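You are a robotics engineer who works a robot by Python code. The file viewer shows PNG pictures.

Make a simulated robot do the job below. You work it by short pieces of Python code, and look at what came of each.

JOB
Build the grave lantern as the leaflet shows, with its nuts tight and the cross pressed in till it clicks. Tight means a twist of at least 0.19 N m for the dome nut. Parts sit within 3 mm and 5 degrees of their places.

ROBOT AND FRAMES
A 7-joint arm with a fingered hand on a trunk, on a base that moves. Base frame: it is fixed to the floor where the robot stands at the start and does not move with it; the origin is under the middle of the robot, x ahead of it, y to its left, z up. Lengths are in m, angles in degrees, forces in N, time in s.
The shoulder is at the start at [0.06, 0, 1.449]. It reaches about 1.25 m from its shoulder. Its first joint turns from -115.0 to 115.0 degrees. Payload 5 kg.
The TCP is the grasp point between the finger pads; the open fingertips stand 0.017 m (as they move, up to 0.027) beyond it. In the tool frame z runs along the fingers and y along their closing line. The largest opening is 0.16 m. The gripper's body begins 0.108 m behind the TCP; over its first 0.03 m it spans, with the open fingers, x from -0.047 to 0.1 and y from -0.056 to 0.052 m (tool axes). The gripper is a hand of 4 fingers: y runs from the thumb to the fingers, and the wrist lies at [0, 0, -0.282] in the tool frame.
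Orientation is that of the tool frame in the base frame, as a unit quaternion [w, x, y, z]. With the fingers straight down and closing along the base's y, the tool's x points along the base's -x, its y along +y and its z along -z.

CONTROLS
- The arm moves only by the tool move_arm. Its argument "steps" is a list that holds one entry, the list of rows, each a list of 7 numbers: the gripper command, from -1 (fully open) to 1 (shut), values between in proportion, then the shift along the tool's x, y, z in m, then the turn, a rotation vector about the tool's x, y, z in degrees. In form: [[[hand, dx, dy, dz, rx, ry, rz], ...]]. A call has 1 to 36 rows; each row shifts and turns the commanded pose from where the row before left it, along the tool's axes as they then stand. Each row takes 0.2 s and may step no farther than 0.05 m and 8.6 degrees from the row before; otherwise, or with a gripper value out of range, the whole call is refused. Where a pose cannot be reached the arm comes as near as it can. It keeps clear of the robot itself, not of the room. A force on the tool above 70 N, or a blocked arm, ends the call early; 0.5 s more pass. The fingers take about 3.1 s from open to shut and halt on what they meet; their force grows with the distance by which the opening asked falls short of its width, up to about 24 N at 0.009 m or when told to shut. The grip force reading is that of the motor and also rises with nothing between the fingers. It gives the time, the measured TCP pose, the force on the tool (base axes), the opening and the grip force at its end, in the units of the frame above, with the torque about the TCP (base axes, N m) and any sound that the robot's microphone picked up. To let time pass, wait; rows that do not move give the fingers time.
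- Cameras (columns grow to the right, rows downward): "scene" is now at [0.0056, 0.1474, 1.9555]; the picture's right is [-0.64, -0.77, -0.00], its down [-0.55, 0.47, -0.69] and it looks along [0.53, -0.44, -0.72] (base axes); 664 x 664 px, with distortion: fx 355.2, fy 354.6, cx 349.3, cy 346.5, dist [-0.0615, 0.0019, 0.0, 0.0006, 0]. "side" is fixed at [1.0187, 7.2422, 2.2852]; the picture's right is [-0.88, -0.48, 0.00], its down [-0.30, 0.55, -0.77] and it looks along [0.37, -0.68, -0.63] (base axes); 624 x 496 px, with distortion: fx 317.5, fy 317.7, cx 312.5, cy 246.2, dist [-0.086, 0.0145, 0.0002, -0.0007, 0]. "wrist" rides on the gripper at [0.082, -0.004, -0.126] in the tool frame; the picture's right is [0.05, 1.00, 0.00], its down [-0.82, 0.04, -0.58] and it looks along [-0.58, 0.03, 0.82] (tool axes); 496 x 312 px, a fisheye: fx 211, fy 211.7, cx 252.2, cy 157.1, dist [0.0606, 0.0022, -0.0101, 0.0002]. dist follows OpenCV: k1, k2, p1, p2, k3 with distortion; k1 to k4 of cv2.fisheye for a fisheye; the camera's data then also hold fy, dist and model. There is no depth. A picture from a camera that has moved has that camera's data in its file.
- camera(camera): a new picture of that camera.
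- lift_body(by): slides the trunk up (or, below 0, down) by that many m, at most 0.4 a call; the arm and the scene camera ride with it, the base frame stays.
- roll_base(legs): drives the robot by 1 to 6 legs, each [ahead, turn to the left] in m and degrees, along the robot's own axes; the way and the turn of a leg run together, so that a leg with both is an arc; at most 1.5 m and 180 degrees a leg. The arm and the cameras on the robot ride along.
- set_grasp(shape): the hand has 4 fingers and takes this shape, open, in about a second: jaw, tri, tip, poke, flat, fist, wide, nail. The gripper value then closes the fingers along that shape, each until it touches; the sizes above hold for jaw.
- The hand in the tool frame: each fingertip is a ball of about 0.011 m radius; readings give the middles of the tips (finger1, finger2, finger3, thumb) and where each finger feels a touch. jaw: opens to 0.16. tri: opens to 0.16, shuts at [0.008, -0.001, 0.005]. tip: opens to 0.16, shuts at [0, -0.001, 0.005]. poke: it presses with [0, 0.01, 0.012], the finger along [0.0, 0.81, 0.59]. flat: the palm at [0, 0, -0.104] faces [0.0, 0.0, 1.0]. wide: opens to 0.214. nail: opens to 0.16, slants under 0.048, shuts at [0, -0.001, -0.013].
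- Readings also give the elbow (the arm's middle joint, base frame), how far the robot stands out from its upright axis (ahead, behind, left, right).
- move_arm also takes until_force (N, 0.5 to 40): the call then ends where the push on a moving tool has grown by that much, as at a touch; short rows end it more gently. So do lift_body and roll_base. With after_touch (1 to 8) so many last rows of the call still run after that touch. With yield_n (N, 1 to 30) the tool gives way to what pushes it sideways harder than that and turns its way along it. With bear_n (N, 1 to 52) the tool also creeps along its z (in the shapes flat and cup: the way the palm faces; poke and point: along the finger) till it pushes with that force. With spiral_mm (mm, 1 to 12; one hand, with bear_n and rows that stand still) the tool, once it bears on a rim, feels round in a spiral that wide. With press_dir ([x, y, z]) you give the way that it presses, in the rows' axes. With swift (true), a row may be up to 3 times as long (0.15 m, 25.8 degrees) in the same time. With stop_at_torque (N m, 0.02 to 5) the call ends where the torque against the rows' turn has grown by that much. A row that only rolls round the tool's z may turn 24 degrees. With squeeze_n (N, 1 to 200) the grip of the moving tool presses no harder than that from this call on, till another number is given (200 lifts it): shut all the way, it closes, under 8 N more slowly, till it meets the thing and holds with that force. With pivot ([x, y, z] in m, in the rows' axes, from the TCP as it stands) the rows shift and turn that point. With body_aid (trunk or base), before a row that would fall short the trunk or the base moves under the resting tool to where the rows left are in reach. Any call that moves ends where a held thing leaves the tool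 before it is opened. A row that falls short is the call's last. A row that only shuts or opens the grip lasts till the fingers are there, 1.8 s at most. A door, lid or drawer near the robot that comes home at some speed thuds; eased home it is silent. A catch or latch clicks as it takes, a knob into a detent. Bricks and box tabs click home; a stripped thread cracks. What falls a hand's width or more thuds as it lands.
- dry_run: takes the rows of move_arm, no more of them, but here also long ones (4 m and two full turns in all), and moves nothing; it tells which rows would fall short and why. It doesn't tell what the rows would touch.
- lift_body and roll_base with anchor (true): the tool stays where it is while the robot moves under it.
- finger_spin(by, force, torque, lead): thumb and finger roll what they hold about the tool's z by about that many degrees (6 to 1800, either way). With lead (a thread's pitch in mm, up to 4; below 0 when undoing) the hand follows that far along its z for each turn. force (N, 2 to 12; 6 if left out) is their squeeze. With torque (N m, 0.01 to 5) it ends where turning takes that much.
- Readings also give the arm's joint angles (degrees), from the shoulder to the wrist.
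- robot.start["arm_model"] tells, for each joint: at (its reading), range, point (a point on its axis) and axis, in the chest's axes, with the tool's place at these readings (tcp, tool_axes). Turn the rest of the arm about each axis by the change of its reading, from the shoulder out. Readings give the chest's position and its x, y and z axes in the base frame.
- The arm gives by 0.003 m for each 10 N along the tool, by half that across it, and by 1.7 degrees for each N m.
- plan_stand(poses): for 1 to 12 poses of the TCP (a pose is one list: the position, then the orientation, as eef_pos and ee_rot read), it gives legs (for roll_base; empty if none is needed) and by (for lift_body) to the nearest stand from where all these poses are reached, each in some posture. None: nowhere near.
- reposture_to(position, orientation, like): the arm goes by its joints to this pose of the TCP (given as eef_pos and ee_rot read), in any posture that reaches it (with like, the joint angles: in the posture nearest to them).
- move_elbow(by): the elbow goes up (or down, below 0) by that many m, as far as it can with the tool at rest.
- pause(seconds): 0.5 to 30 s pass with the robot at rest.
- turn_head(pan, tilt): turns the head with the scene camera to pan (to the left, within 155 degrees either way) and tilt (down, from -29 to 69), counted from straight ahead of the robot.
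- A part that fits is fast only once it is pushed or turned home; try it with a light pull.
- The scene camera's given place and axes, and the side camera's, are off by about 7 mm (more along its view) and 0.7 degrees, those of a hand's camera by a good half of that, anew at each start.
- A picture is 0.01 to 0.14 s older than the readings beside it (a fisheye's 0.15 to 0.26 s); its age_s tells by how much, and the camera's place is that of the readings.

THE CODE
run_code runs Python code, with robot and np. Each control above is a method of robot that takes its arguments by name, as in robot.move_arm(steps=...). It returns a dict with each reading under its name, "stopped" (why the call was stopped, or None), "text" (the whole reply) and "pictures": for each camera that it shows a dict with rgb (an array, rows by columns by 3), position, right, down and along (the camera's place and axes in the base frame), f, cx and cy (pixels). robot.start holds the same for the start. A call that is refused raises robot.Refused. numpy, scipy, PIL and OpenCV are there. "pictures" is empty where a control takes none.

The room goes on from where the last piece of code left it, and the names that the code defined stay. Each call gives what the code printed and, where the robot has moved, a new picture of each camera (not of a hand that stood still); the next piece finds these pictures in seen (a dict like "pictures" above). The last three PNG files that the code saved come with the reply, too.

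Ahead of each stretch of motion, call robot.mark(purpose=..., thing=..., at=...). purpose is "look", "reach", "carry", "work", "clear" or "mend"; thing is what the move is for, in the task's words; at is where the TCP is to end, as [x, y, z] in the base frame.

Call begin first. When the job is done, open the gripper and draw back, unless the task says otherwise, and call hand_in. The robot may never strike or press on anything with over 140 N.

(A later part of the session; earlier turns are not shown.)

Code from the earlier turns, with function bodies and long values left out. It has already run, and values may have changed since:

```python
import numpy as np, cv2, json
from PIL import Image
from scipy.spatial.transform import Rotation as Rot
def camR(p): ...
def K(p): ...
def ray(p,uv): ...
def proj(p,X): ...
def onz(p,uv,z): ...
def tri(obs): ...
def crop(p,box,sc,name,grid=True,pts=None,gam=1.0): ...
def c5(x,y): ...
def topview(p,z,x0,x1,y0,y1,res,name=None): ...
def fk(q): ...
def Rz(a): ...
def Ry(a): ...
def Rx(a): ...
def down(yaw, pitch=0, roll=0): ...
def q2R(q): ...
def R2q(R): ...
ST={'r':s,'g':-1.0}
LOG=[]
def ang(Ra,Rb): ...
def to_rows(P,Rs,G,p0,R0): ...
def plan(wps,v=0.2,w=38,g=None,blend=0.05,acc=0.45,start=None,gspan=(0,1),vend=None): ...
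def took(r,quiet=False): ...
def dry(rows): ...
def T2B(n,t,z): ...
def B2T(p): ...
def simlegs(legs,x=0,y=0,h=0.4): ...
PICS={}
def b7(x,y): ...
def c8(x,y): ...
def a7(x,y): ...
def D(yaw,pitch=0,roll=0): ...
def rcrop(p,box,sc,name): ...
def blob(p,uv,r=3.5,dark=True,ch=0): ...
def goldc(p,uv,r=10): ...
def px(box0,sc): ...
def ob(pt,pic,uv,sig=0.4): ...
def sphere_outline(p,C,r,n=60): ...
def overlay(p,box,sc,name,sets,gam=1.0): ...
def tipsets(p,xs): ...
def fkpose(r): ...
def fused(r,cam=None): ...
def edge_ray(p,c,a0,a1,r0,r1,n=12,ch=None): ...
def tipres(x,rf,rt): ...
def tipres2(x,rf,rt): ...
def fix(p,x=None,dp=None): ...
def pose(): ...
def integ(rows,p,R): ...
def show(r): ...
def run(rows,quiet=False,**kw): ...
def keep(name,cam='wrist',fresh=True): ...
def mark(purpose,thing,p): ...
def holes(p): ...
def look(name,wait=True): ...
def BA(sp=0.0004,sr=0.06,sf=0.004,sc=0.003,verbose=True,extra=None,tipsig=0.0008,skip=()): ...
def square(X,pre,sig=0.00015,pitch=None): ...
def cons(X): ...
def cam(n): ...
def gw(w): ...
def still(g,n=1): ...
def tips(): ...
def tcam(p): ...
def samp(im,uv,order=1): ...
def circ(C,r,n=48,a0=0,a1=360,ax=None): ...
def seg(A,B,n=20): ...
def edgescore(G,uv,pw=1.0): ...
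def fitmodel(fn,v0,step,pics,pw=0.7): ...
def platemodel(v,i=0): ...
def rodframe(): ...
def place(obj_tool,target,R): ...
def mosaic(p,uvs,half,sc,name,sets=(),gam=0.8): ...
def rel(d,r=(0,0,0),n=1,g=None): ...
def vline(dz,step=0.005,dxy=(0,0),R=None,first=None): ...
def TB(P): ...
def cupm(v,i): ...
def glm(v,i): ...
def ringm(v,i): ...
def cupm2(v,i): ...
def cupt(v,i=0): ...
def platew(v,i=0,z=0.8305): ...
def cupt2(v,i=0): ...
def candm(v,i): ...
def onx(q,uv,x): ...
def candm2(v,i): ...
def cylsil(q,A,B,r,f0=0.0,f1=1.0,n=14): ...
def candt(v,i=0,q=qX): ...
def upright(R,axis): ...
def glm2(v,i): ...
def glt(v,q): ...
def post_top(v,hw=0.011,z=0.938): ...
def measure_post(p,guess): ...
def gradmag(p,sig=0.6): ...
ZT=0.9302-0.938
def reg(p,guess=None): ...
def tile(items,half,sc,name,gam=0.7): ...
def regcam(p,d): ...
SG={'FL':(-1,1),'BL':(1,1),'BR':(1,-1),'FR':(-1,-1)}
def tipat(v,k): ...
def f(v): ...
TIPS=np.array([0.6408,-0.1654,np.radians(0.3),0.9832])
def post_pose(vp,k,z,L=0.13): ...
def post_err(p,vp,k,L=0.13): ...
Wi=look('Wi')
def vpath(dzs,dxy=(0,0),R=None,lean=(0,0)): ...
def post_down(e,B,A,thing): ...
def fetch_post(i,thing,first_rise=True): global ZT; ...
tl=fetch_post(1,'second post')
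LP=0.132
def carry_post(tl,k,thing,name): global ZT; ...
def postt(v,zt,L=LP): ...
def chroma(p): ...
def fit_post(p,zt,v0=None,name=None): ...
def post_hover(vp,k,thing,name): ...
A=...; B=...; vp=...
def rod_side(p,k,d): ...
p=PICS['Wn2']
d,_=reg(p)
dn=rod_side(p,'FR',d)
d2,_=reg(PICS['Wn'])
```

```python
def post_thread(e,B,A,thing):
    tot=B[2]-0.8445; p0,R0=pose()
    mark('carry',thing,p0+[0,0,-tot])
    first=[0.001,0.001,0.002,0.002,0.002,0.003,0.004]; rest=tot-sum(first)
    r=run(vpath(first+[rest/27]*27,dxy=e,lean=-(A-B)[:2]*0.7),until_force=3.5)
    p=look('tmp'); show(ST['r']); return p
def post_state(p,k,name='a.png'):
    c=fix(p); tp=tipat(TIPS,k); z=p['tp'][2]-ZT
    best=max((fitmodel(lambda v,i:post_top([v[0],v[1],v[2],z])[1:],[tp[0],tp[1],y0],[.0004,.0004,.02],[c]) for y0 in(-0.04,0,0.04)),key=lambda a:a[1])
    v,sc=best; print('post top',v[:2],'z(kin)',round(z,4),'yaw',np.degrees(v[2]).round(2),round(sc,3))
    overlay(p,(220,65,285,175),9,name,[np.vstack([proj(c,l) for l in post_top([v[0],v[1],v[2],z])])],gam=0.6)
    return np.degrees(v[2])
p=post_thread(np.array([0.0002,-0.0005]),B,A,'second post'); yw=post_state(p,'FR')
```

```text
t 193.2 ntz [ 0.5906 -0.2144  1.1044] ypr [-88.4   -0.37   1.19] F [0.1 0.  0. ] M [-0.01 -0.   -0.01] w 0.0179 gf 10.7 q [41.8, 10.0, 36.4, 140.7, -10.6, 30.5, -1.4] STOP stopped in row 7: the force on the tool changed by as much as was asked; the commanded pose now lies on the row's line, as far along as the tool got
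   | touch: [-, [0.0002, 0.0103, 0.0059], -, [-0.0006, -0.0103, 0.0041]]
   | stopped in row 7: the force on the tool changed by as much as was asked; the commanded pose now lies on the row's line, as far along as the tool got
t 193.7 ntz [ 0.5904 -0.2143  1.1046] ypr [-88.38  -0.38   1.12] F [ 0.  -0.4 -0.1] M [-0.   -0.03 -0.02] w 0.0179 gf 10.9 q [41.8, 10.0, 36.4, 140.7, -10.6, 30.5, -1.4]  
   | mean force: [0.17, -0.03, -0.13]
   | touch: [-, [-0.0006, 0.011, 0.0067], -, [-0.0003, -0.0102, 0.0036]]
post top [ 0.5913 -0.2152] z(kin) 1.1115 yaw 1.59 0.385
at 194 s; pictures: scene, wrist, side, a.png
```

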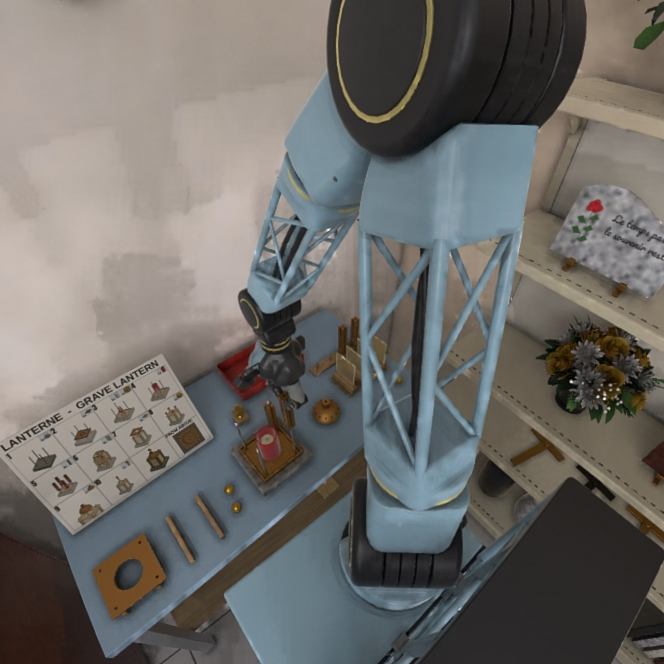

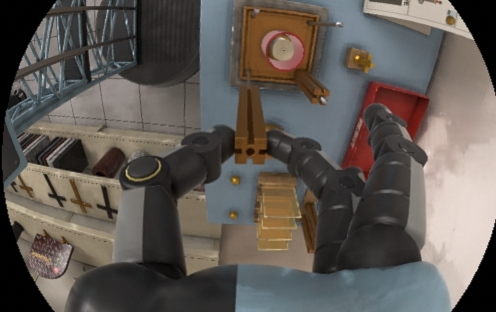

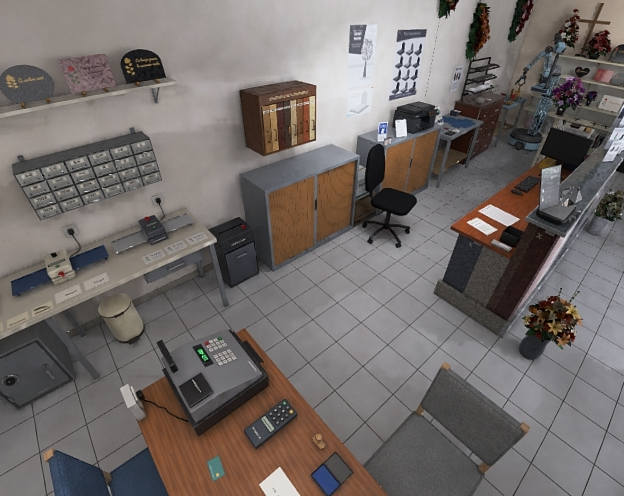

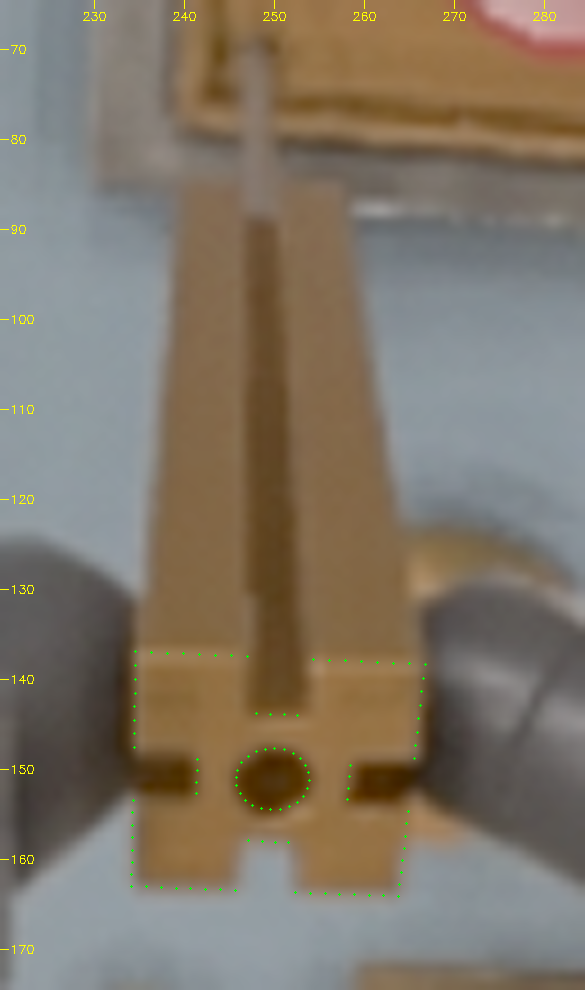

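```python
import inspect
p=look('tmp',False)
vp2,sc=fit_post(p,ZT,vp,'a.png'); e,B,A=post_err(p,vp2,'FR',LP); d,_=reg(p); rod_side(p,'FR',d)
crop(p,(200,20,300,130),9,'b.png',gam=0.7)
show(ST['r'])
Image.fromarray(p['rgb']).resize((992,624),Image.BICUBIC).save('c.png')
```

```text
post in hand: top [-0.93  1.06] bottom [-1.99 -2.03] yaw 0.08 hw 11.04 sc 0.417
reg [0.09 0.06] 0.34 bottom [ 0.5908 -0.2153  0.9795] err mm [ 0.35 -0.26] lean mm [0.5  0.18]
rod side offset mm [-0.91  2.47] 0.223
t 193.7 ntz [ 0.5904 -0.2142  1.1047] ypr [-88.38  -0.39   1.12] F [ 0.  -0.4 -0.1] M [-0.   -0.03 -0.02] w 0.0179 gf 10.9 q [41.8, 10.0, 36.4, 140.7, -10.6, 30.5, -1.4]  
   | mean force: [0.17, -0.03, -0.13]
   | touch: [-, [-0.0006, 0.011, 0.0067], -, [-0.0003, -0.0102, 0.0036]]
at 194 s; pictures: a.png, b.png, c.png
```

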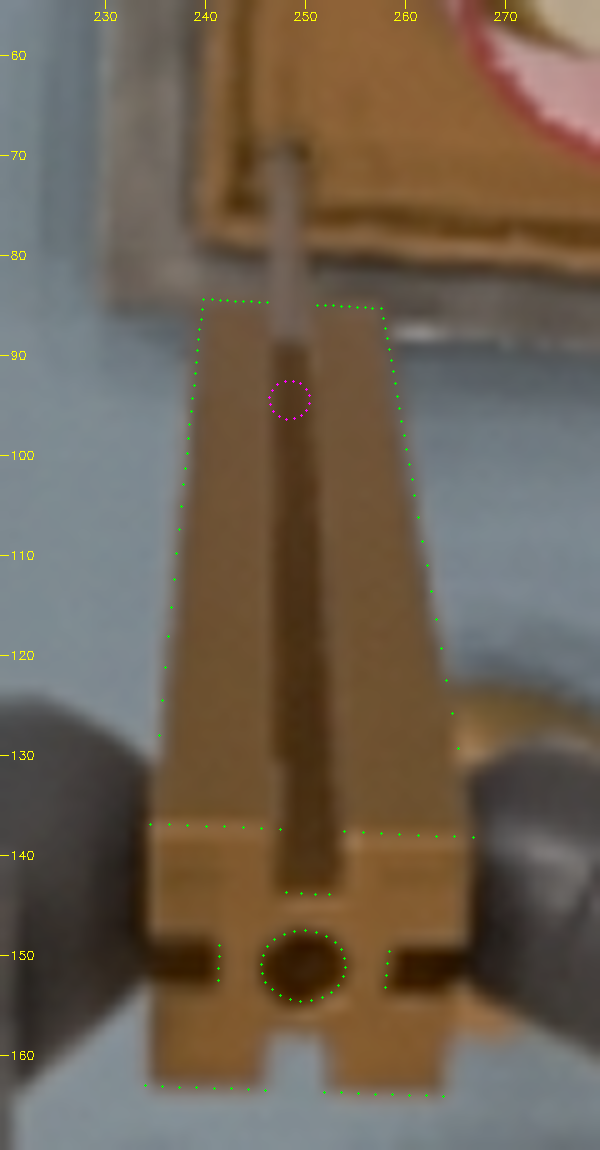

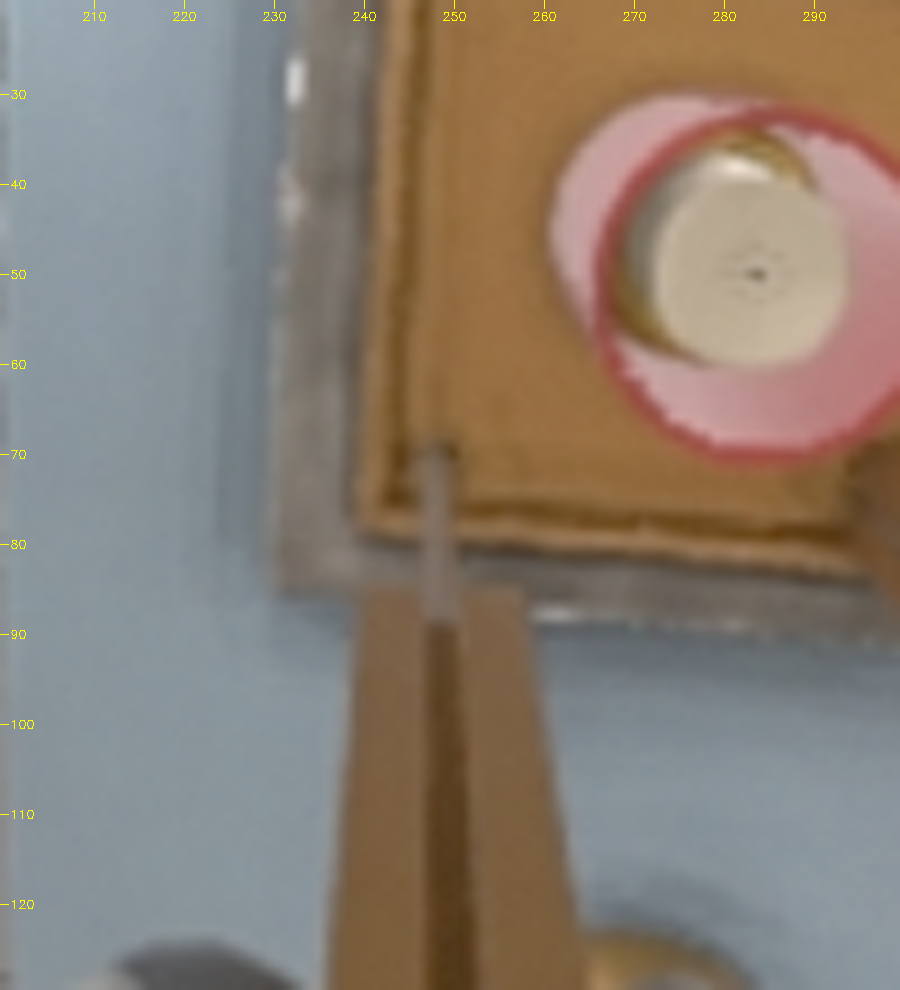

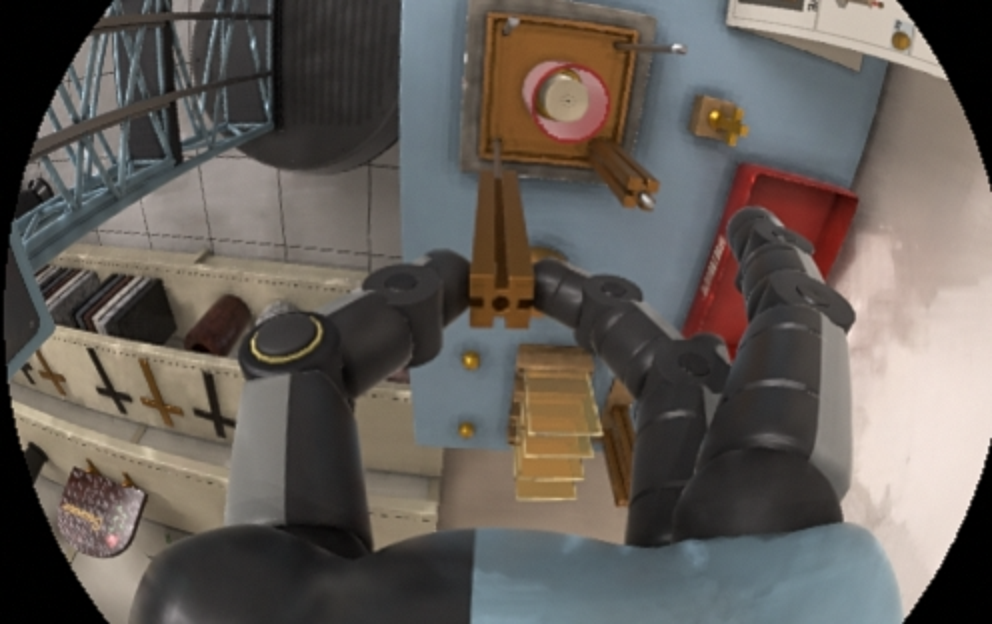

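```python
vp=vp2
p=post_thread(np.array([-0.0005,-0.0003]),B,A,'post 2')
vp2,sc=fit_post(p,ZT,vp,'b.png'); post_state(p,'FR')
```

```text
t 194.8 ntz [ 0.5897 -0.2144  1.1032] ypr [-88.39  -0.39   1.14] F [-0.  -0.2  1.9] M [-0.01 -0.   -0.03] w 0.0179 gf 10.9 q [41.8, 10.0, 36.3, 140.8, -10.5, 30.5, -1.6] STOP stopped in row 3: the force on the tool changed by as much as was asked; the commanded pose now lies on the row's line, as far along as the tool got
   | touch: [-, [0.0003, 0.0114, 0.0069], -, [-0.0008, -0.0093, 0.0042]]
   | stopped in row 3: the force on the tool changed by as much as was asked; the commanded pose now lies on the row's line, as far along as the tool got
t 195.3 ntz [ 0.5896 -0.2145  1.1038] ypr [-88.38  -0.39   1.1 ] F [0.2 0.5 0.7] M [ 0.02  0.02 -0.01] w 0.0179 gf 11.4 q [41.8, 10.0, 36.3, 140.8, -10.5, 30.5, -1.6]  
   | mean force: [0.15, 0.02, 0.88]
   | touch: [-, [-0.0001, 0.0112, 0.0057], -, [-0.0007, -0.009, 0.0037]]
post in hand: top [-0.98  1.05] bottom [-1.75 -2.22] yaw 0.22 hw 11.03 sc 0.422
post top [ 0.5905 -0.2155] z(kin) 1.1107 yaw 1.59 0.4
at 195 s; pictures: scene, wrist, side, b.png, a.png
```

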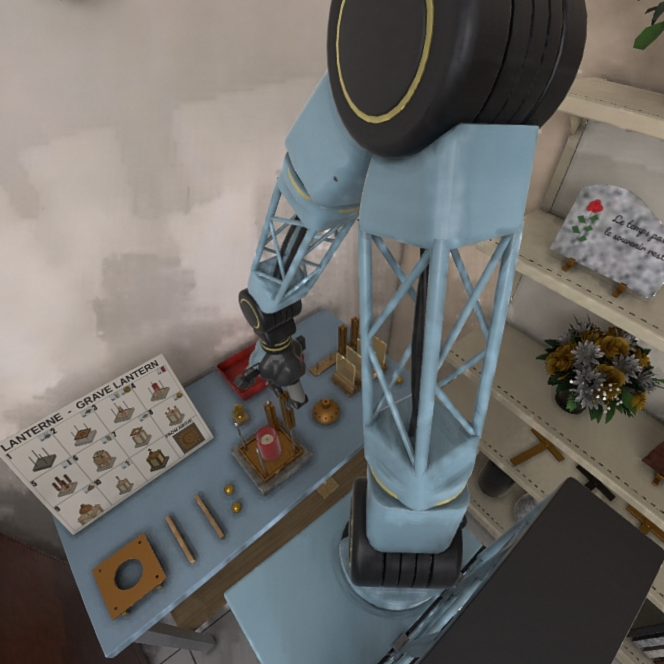

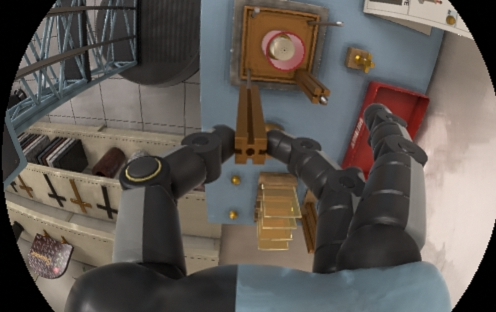

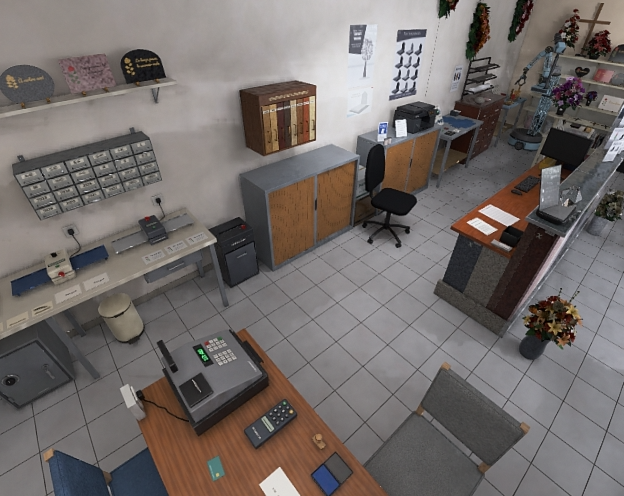

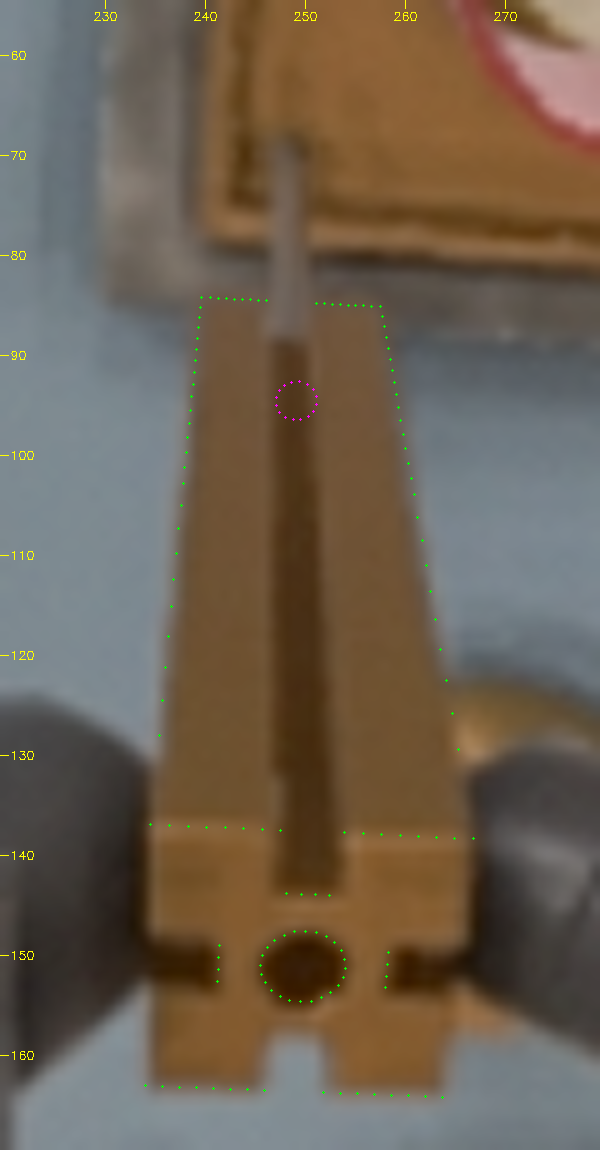

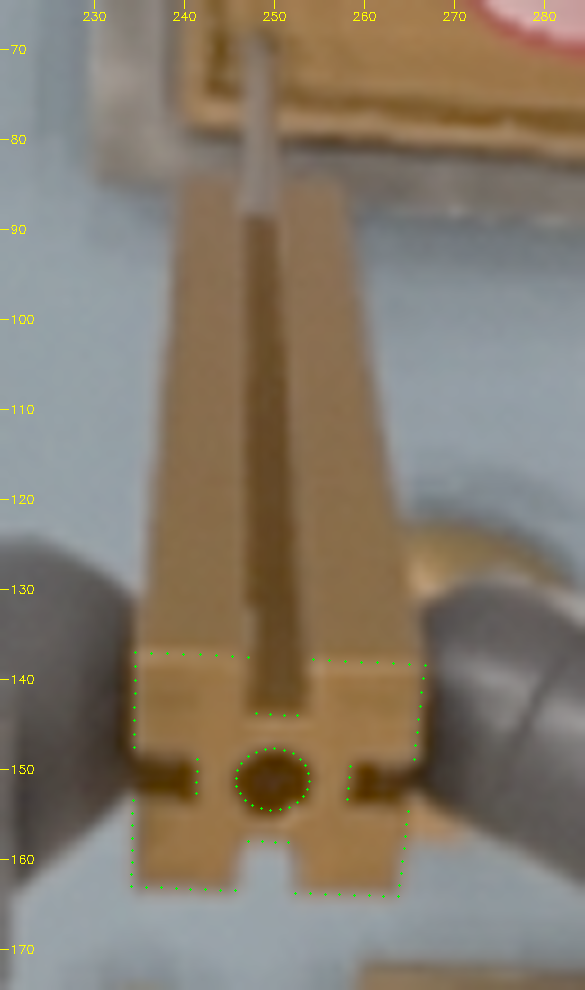

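```python
print(list(PICS.keys())[-14:])
p=PICS['tmp']; c=fix(p); d,_=reg(p); print(d)
ims=[]
for k in ['FL','BL','BR']:
    tp=tipat(TIPS,k); uv=proj(c,TB(tp))[0]; u,v=uv.round().astype(int); print(k,uv)
    v=max(v,10)
    overlay(p,(u-12,v-10,u+12,v+10),18,'t.png',[proj(c,circ(TB(tp),.0018,16)),proj(c,circ(TB(tp-[0,0,0.002]),.0025,16))],gam=0.8); ims.append(np.array(Image.open('t.png')))
Image.fromarray(np.hstack(ims)).save('a.png')
for l in LOG[-12:]: print(l['time_s'],B2T(l['eef_pos']),B2T(l['contact_force']).round(2),B2T(l['moment']).round(3),l['stopped'])
```

```text
['Wb', 'Wc', 'Wd', 'We', 'Wf', 'Wg', 'Wh', 'Wi', 'Wj', 'Wk', 'Wl', 'Wm', 'Wn', 'Wn2']
[-0.0005  0.0005]
FL [256.4435   9.7901]
BL [342.5696  23.9249]
BR [325.7138 102.2516]
181.1 [ 0.8059 -0.536   0.9673] [0.23 0.28 0.1 ] [ 0.007  0.013 -0.02 ] None
182.4 [ 0.807  -0.5328  0.9304] [ 0.19 -0.26 -0.1 ] [-0.006  0.019 -0.01 ] None
182.9 [ 0.8068 -0.5332  0.9307] [-0.2  -0.69  0.2 ] [ 0.013 -0.007  0.01 ] None
184.6 [ 0.8075 -0.535   0.9301] [ 0.22 -0.03  1.  ] [-0.019 -0.006  0.   ] None
188.9 [ 0.5919 -0.2179  1.1272] [-0.34  0.73 -0.9 ] [0.016 0.016 0.   ] None
189.4 [ 0.592  -0.2179  1.1273] [ 0.13  0.25 -2.  ] [ 0.069 -0.02  -0.04 ] None
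190.7 [ 0.5896 -0.2149  1.1146] [-0.67 -0.53 -1.4 ] [ 0.013  0.025 -0.02 ] None
191.2 [ 0.5896 -0.2151  1.1144] [ 0.02 -0.73 -1.3 ] [0.029 0.009 0.01 ] None
193.2 [ 0.5905 -0.2147  1.1054] [0.1  0.03 0.  ] [-0.01  -0.003 -0.01 ] stopped in row 7: the force on the tool changed by as much as was asked; the commanded pose now lies on the row's line, as far along as the tool got
193.7 [ 0.5903 -0.2146  1.1054] [ 0.03 -0.41 -0.1 ] [-0.    -0.032 -0.02 ] None
194.8 [ 0.5899 -0.2145  1.1035] [-0.03 -0.22  1.9 ] [-0.01  -0.003 -0.03 ] stopped in row 3: the force on the tool changed by as much as was asked; the commanded pose now lies on the row's line, as far along as the tool got
195.3 [ 0.5898 -0.2144  1.1035] [0.17 0.47 0.7 ] [ 0.016  0.016 -0.01 ] None
at 195 s; pictures: t.png, a.png
```

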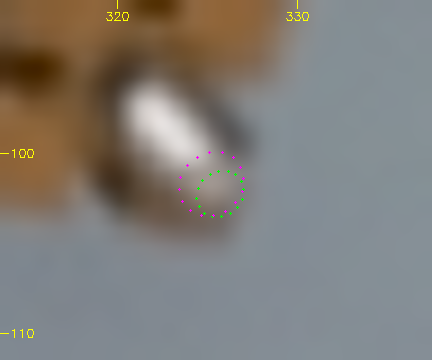

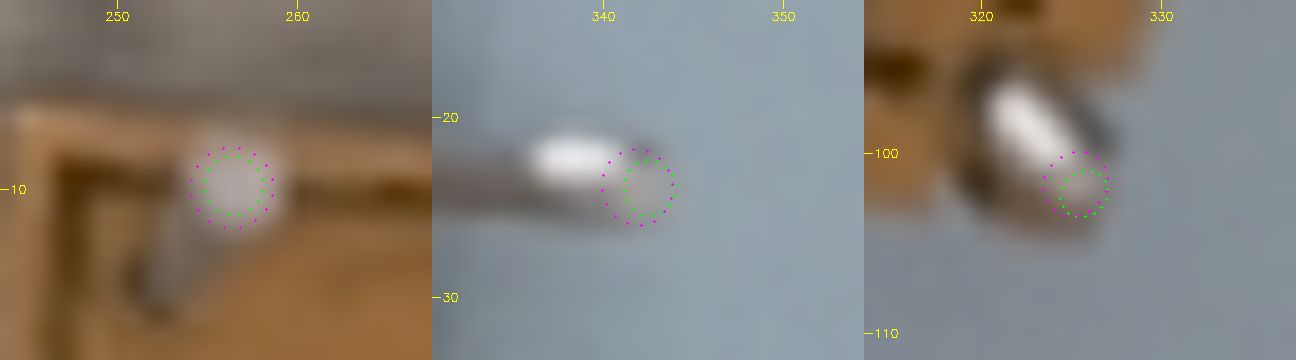

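```python
p0,R0=pose(); mark('mend','post 2',p0+[0,0,-0.02])
pts=[(0,0),(-.0007,0),(-.0012,0),(-.0007,.0006),(0,.0006),(.0007,.0006),(.0012,0),(.0007,-.0005),(0,-.0005),(0,0)]
rows=[[ST['g'],b[0]-a[0],b[1]-a[1],0,0,0,0] for a,b in zip([(0,0)]+pts[:-1],pts)]
r=run(rows,bear_n=4)
p=look('tmp'); show(ST['r'])
vp2,sc=fit_post(p,ZT,vp,'b.png'); e,B,A=post_err(p,vp2,'FR',LP)
```

```text
t 197.6 ntz [ 0.59   -0.2144  1.103 ] ypr [-88.39  -0.36   1.18] F [-0.5 -0.2  3.4] M [-0.01  0.01  0.  ] w 0.0179 gf 11.5 q [41.7, 10.0, 36.2, 140.8, -10.6, 30.4, -1.5]  
   | touch: [-, [0.0003, 0.0109, 0.006], -, [0.0002, -0.0103, 0.0042]]
t 198.1 ntz [ 0.5897 -0.2145  1.1036] ypr [-88.38  -0.37   1.19] F [0.6 0.7 3.2] M [-0.01  0.05 -0.02] w 0.0179 gf 10.9 q [41.7, 10.0, 36.2, 140.8, -10.6, 30.4, -1.5]  
   | mean force: [-0.03, 0.04, 3.72]
   | touch: [-, [-0.0008, 0.011, 0.0058], -, [-0.0004, -0.0101, 0.0038]]
post in hand: top [-1.08  1.21] bottom [-2.13 -2.01] yaw -0.96 hw 11.05 sc 0.407
reg [0.1 0.2] 0.34 bottom [ 0.5904 -0.2158  0.9784] err mm [0.78 0.34] lean mm [0.47 0.22]
at 198 s; pictures: scene, wrist, side, b.png
```

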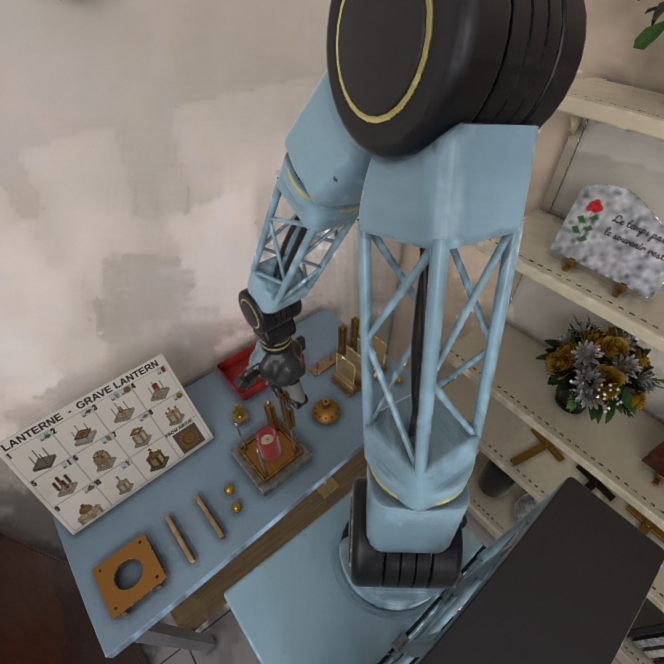

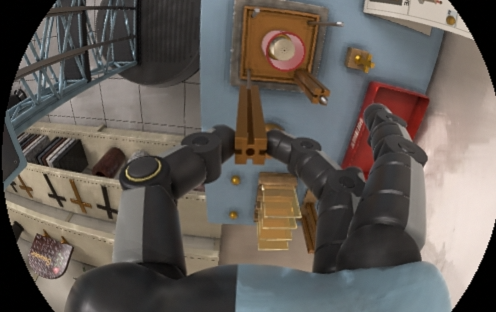

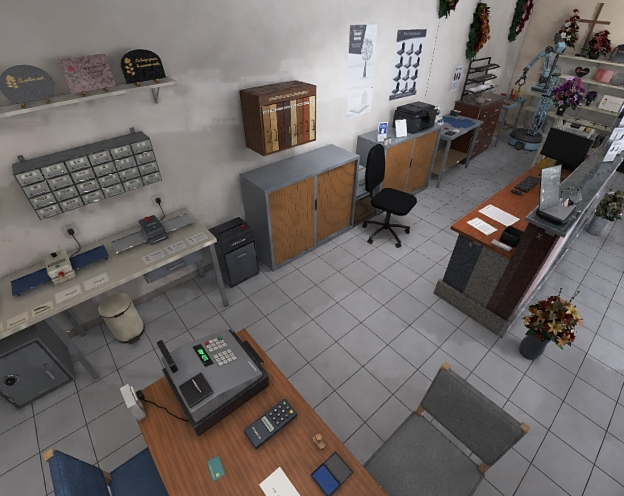

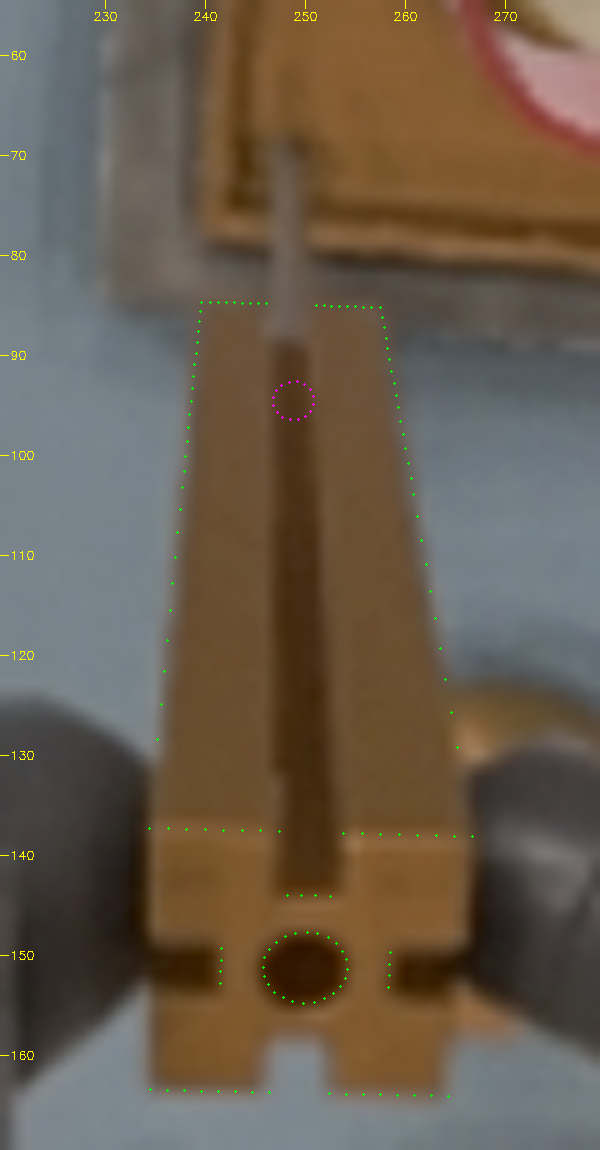

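```python
p=PICS['tmp']; c=fix(p); d,_=reg(p); tp=tipat(TIPS,'BR')+[d[0],d[1],0]
def post_w(x,y,yaw,z0,z1,hw=0.011):
    R=Rz(np.degrees(yaw)); P=lambda a,b,z:TB(np.array([x,y,z])+R@[a,b,0]); C=[(-hw,-hw),(hw,-hw),(hw,hw),(-hw,hw)]
    return [seg(P(*C[i],z),P(*C[(i+1)%4],z),10) for z in(z0,z1) for i in range(4)]+[seg(P(*C[i],z0),P(*C[i],z1),30) for i in range(4)]
overlay(p,(285,60,340,115),18,'a.png',[np.vstack([proj(c,l) for l in post_w(tp[0],tp[1],0.007,0.8335,0.9655)]),proj(c,circ(TB(tp),.0018,16))],gam=0.7)
a=p['rgb'].astype(float)
np.set_printoptions(linewidth=200)
for v0,v1 in[(70,76),(82,84),(86,88),(90,94)]:
    s=a[v0:v1+1,236:262].mean(0); print(v0,'L',s.mean(1).round(0).astype(int)); print('   R-B',(s[:,0]-s[:,2]).round(0).astype(int))
tf=tipat(TIPS,'FR')+[d[0],d[1],0]
for z in(0.8335,0.87,0.92,0.95,0.97,0.9832): print(z,proj(c,TB([tf[0],tf[1],z]))[0].round(2))
for zb in (0.9784,0.9832):
    print(zb,[proj(c,TB([tf[0]+a_,tf[1]+b_,zb]))[0].round(2) for a_,b_ in[(-.011,.011),(.011,.011),(0,.006)]])
for u0,u1 in[(241,245),(252,256),(248,249)]:
    s=a[80:93,u0:u1+1].mean(1); print(u0,'L',s.mean(1).round(0).astype(int),'R-B',(s[:,0]-s[:,2]).round(0).astype(int))
```

```text
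70 L [80 77 61 61 68 71 61 45 39 47 54 66 71 63 55 53 54 59 63 64 63 61 61 62 64 65]
   R-B [16 16 19 30 47 60 61 56 53 51 45 37 31 35 45 54 60 65 69 70 69 69 69 70 70 72]
82 L [80 82 83 81 79 75 73 70 68 65 65 74 77 71 67 63 59 57 54 53 51 52 54 54 55 54]
   R-B [17 17 17 18 20 21 21 20 20 20 19 20 22 24 25 23 20 18 17 16 16 16 15 14 14 15]
86 L [74 74 72 72 66 63 63 63 64 64 73 76 73 70 69 65 63 62 63 64 65 66 61 57 55 56]
   R-B [-7 -5  2 15 31 42 47 47 46 41 34 27 25 27 34 41 45 46 46 45 42 36 25 15  8  6]
90 L [96 94 87 72 64 61 62 62 62 63 61 48 39 39 45 63 62 62 62 63 63 63 65 67 71 74]
   R-B [-16 -11   3  23  39  47  49  49  48  47  45  43  42  43  45  48  49  49  49  49  48  44  32  14  -2 -10]
0.8335 [248.25  69.8 ]
0.87 [248.37  74.07]
0.92 [248.56  81.39]
0.95 [248.71  86.91]
0.97 [248.82  91.21]
0.9832 [248.9   94.39]
0.9784 [array([240.71,  84.1 ]), array([258.49,  85.49]), array([249.27,  88.63])]
0.9832 [array([240.6 ,  85.15]), array([258.68,  86.56]), array([249.31,  89.74])]
241 L [48 62 69 71 71 67 64 64 63 63 63 62 62] R-B [20 15 15 19 26 35 42 45 46 47 47 47 48]
252 L [39 37 54 56 56 63 64 63 63 63 63 62 63] R-B [33 19 14 16 22 32 41 46 48 48 49 49 49]
248 L [74 73 74 74 74 74 74 73 67 50 41 40 38] R-B [26 24 24 22 23 24 24 25 29 36 40 42 44]
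at 198 s; pictures: a.png
```

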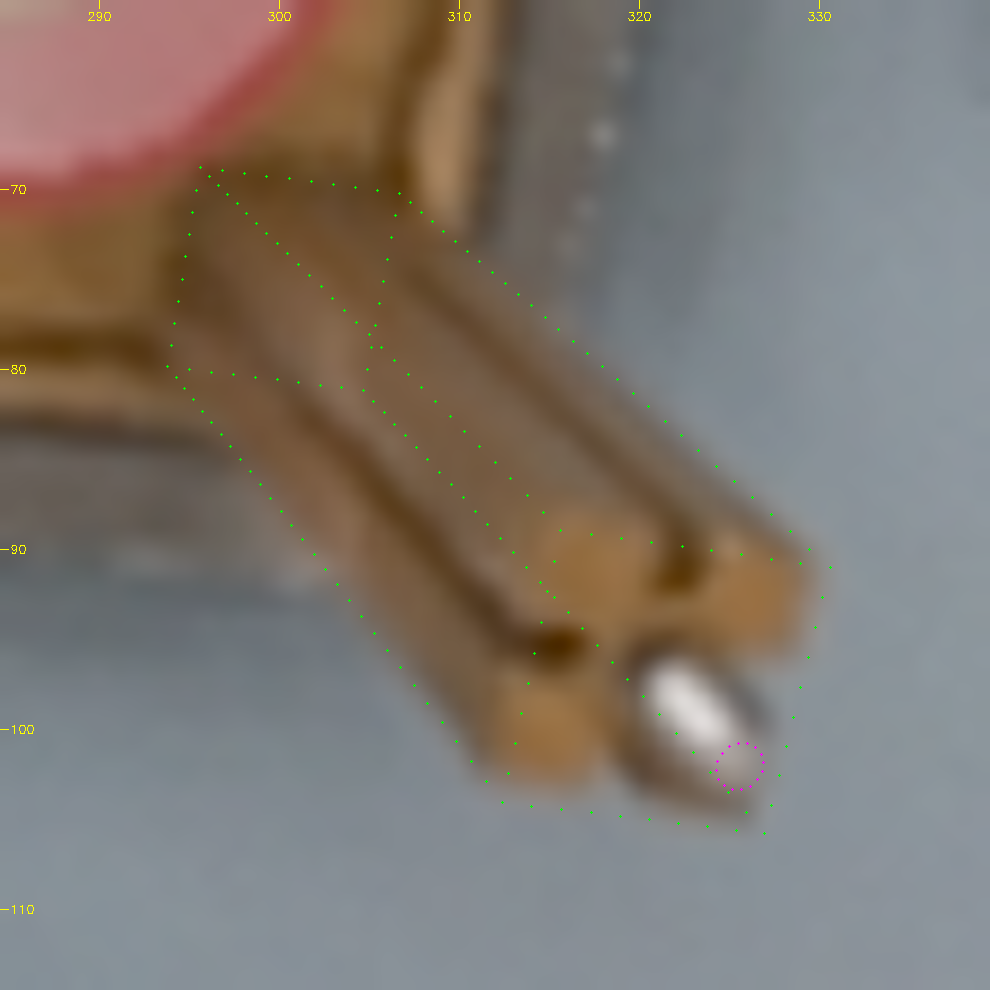

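```python
LP=0.1288; postt.__defaults__=(LP,)
p=PICS['tmp']; vp,sc=fit_post(p,ZT,vp,None); e,B,A=post_err(p,vp,'FR',LP)
p0,R0=pose(); Rt=Rz(-0.8)@R0; tgt=p0+T2B(e[0]-0.0003,e[1],0.0035)
mark('mend','post 2',tgt)
run(to_rows([p0+[0,0,0.002],p0+(tgt-p0)*[.5,.5,1],tgt],[R0,R0,Rt],[ST['g']]*3,p0,R0))
p=look('tmp'); vp,sc=fit_post(p,ZT,vp,'a.png'); e,B,A=post_err(p,vp,'FR',LP); d,_=reg(p); rod_side(p,'FR',d)
```

```text
post in hand: top [-1.05  1.22] bottom [-1.26 -2.04] yaw -0.57 hw 11.05 sc 0.406
reg [0.1 0.2] 0.34 bottom [ 0.5903 -0.215   0.9816] err mm [ 0.9  -0.51] lean mm [ 0.6  -0.61]
t 199.0 ntz [ 0.5904 -0.2152  1.1065] ypr [-89.11  -0.38   1.12] F [-0.5 -0.4 -1.4] M [-0.    0.01  0.03] w 0.0181 gf 11.1 q [41.8, 9.8, 36.2, 140.6, -10.1, 30.9, -1.5]  
   | touch: [-, [-0.0001, 0.0115, 0.0057], -, [-0.0002, -0.0109, 0.0039]]
post in hand: top [-0.89  0.79] bottom [-0.71 -1.52] yaw 0.49 hw 11.03 sc 0.401
reg [ 0.18 -0.3 ] 0.32 bottom [ 0.5915 -0.2154  0.9839] err mm [-0.27 -0.56] lean mm [-0.14 -1.04]
rod side offset mm [-0.44  2.78] 0.165
at 200 s; pictures: scene, wrist, side, a.png
```

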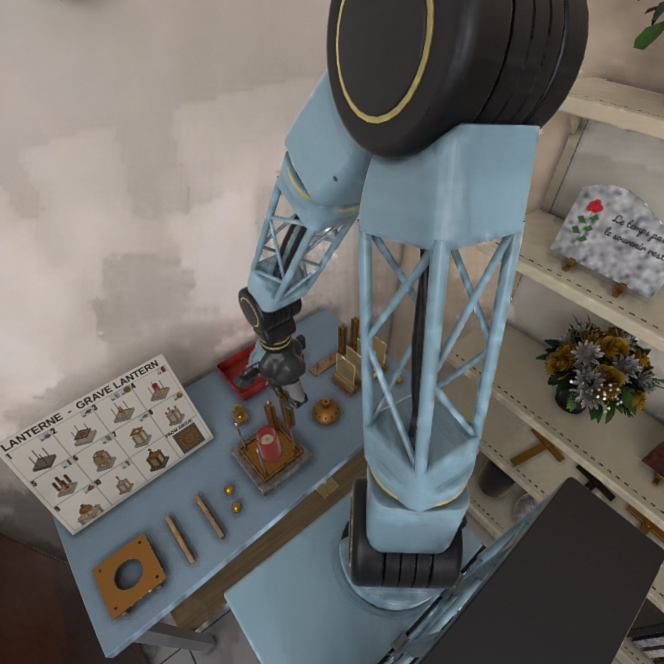

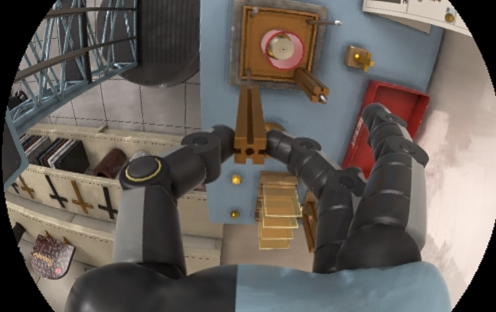

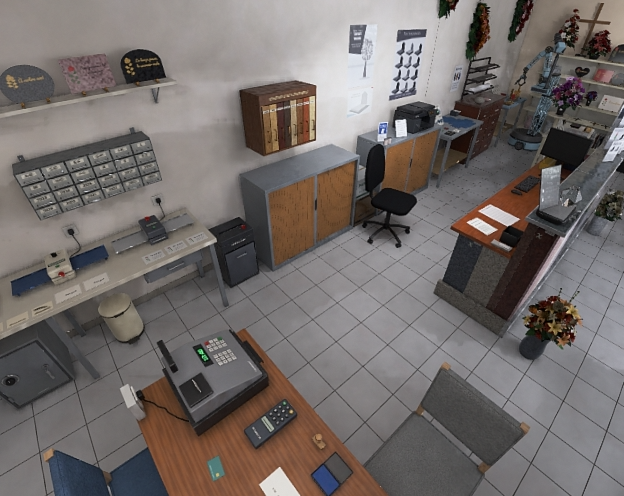

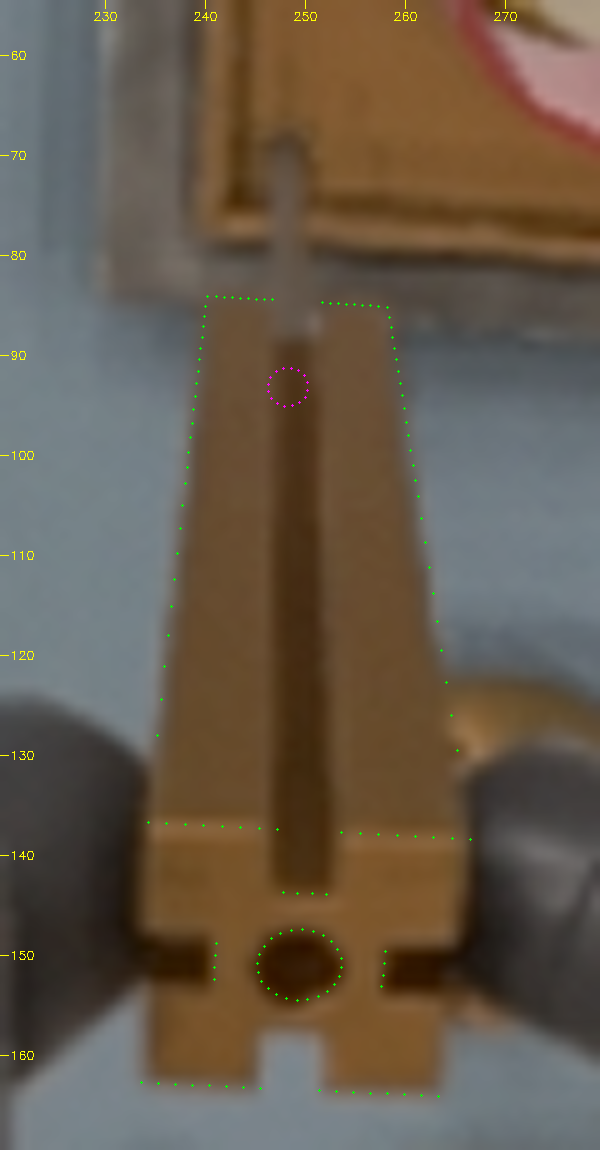

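```python
def post_thread(e,B,A,thing,zend=0.8465):
    tot=B[2]-zend; p0,R0=pose()
    mark('carry',thing,p0+[0,0,-tot])
    first=[0.0002,0.0005,0.001,0.0015,0.002,0.002,0.003,0.004]; rest=tot-sum(first)
    r=run(vpath(first+[rest/27]*27,dxy=e,lean=-(A-B)[:2]*0.7),until_force=3.5)
    p=look('tmp'); show(ST['r']); return p
p=post_thread(np.array([-0.0005,-0.0008]),B,A,'post 2')
if p['tp'][2]<1.0: post_state(p,'FR')
else: vp,sc=fit_post(p,ZT,vp,'a.png'); e,B,A=post_err(p,vp,'FR',LP)
```

```text
t 207.0 ntz [ 0.5902 -0.2158  0.9678] ypr [-88.96  -0.38   1.08] F [ 2.1  1.7 -1. ] M [0.   0.   0.01] w 0.0181 gf 10.4 q [20.2, 27.7, 13.5, 142.8, -31.8, 10.7, 18.9]  
   | touch: [-, [0.0002, 0.0113, 0.0054], -, [0.0002, -0.0115, 0.0037]]
t 207.5 ntz [ 0.59   -0.216   0.9676] ypr [-88.94  -0.42   1.09] F [ 1.1  0.9 -1.3] M [-0.03  0.01  0.01] w 0.0181 gf 11.2 q [20.2, 27.7, 13.5, 142.8, -31.8, 10.7, 18.9]  
   | mean force: [1.06, 0.26, -1.26]
   | touch: [-, [0.0004, 0.0117, 0.0062], -, [0.0, -0.0111, 0.0034]]
post top [ 0.5907 -0.2167] z(kin) 0.9744 yaw 1.83 0.323
at 208 s; pictures: scene, wrist, side, a.png
```

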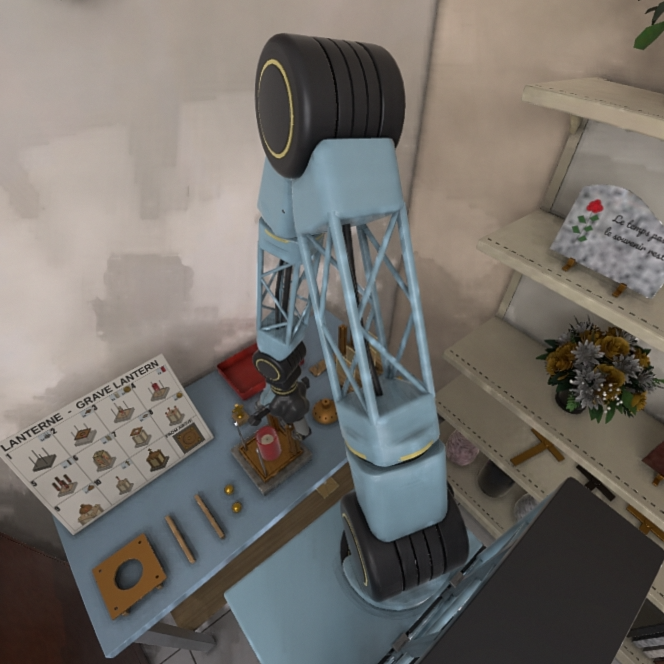

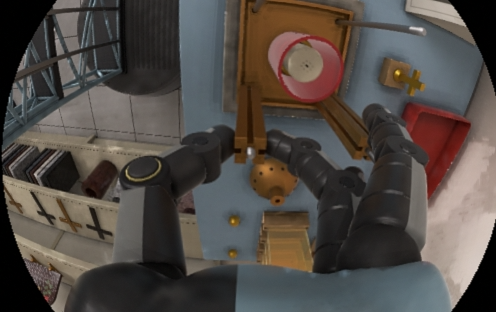

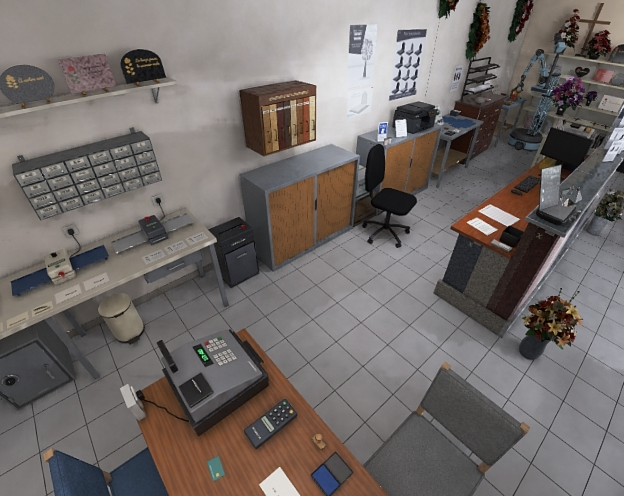

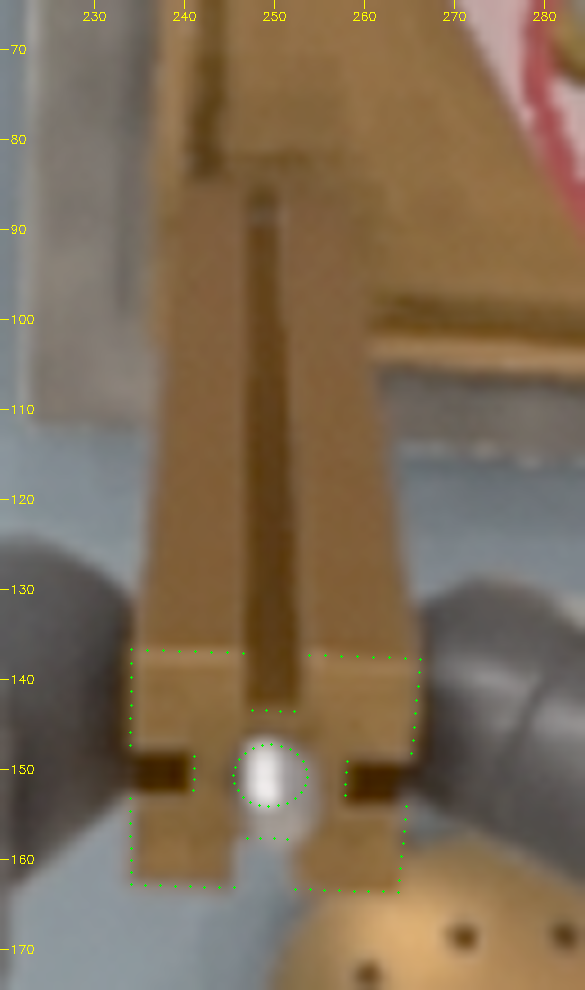

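```python
def post_seat(yaw,dxy,thing):
    p0,R0=pose(); Rt=Rz(0.6-yaw)@R0; tot=p0[2]-ZT-0.9595
    mark('carry',thing,p0+[0,0,-tot+0.002])
    r=run(vpath([tot/9]*9,dxy=dxy,R=Rt),until_force=4)
    p=look('tmp'); show(ST['r']); return p
p=post_seat(1.83,(0.0007,0.0007),'post 2'); post_state(p,'FR')
```

```text
t 209.1 ntz [ 0.5887 -0.216   0.9625] ypr [-90.22  -0.24   1.03] F [ 1.7 -0.4  2.1] M [0.01 0.   0.02] w 0.0179 gf 10.8 q [18.8, 28.3, 12.2, 142.7, -31.6, 9.9, 20.2] STOP stopped in row 5: the force on the tool changed by as much as was asked; the commanded pose now lies on the row's line, as far along as the tool got
   | touch: [-, [-0.0002, 0.0108, 0.0053], -, [-0.0003, -0.0099, 0.0036]]
   | stopped in row 5: the force on the tool changed by as much as was asked; the commanded pose now lies on the row's line, as far along as the tool got
t 209.6 ntz [ 0.5893 -0.2153  0.9625] ypr [-90.18  -0.34   1.04] F [ 0.4 -0.4  1.7] M [-0.04 -0.02  0.04] w 0.0182 gf 11.1 q [18.8, 28.3, 12.2, 142.8, -31.6, 9.9, 20.2]  
   | mean force: [0.58, -0.85, 1.64]
   | touch: [-, [-0.0002, 0.0106, 0.0071], -, [-0.0002, -0.0108, 0.0043]]
post top [ 0.59   -0.2164] z(kin) 0.9694 yaw 0.49 0.346
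at 210 s; pictures: scene, wrist, side, a.png
```

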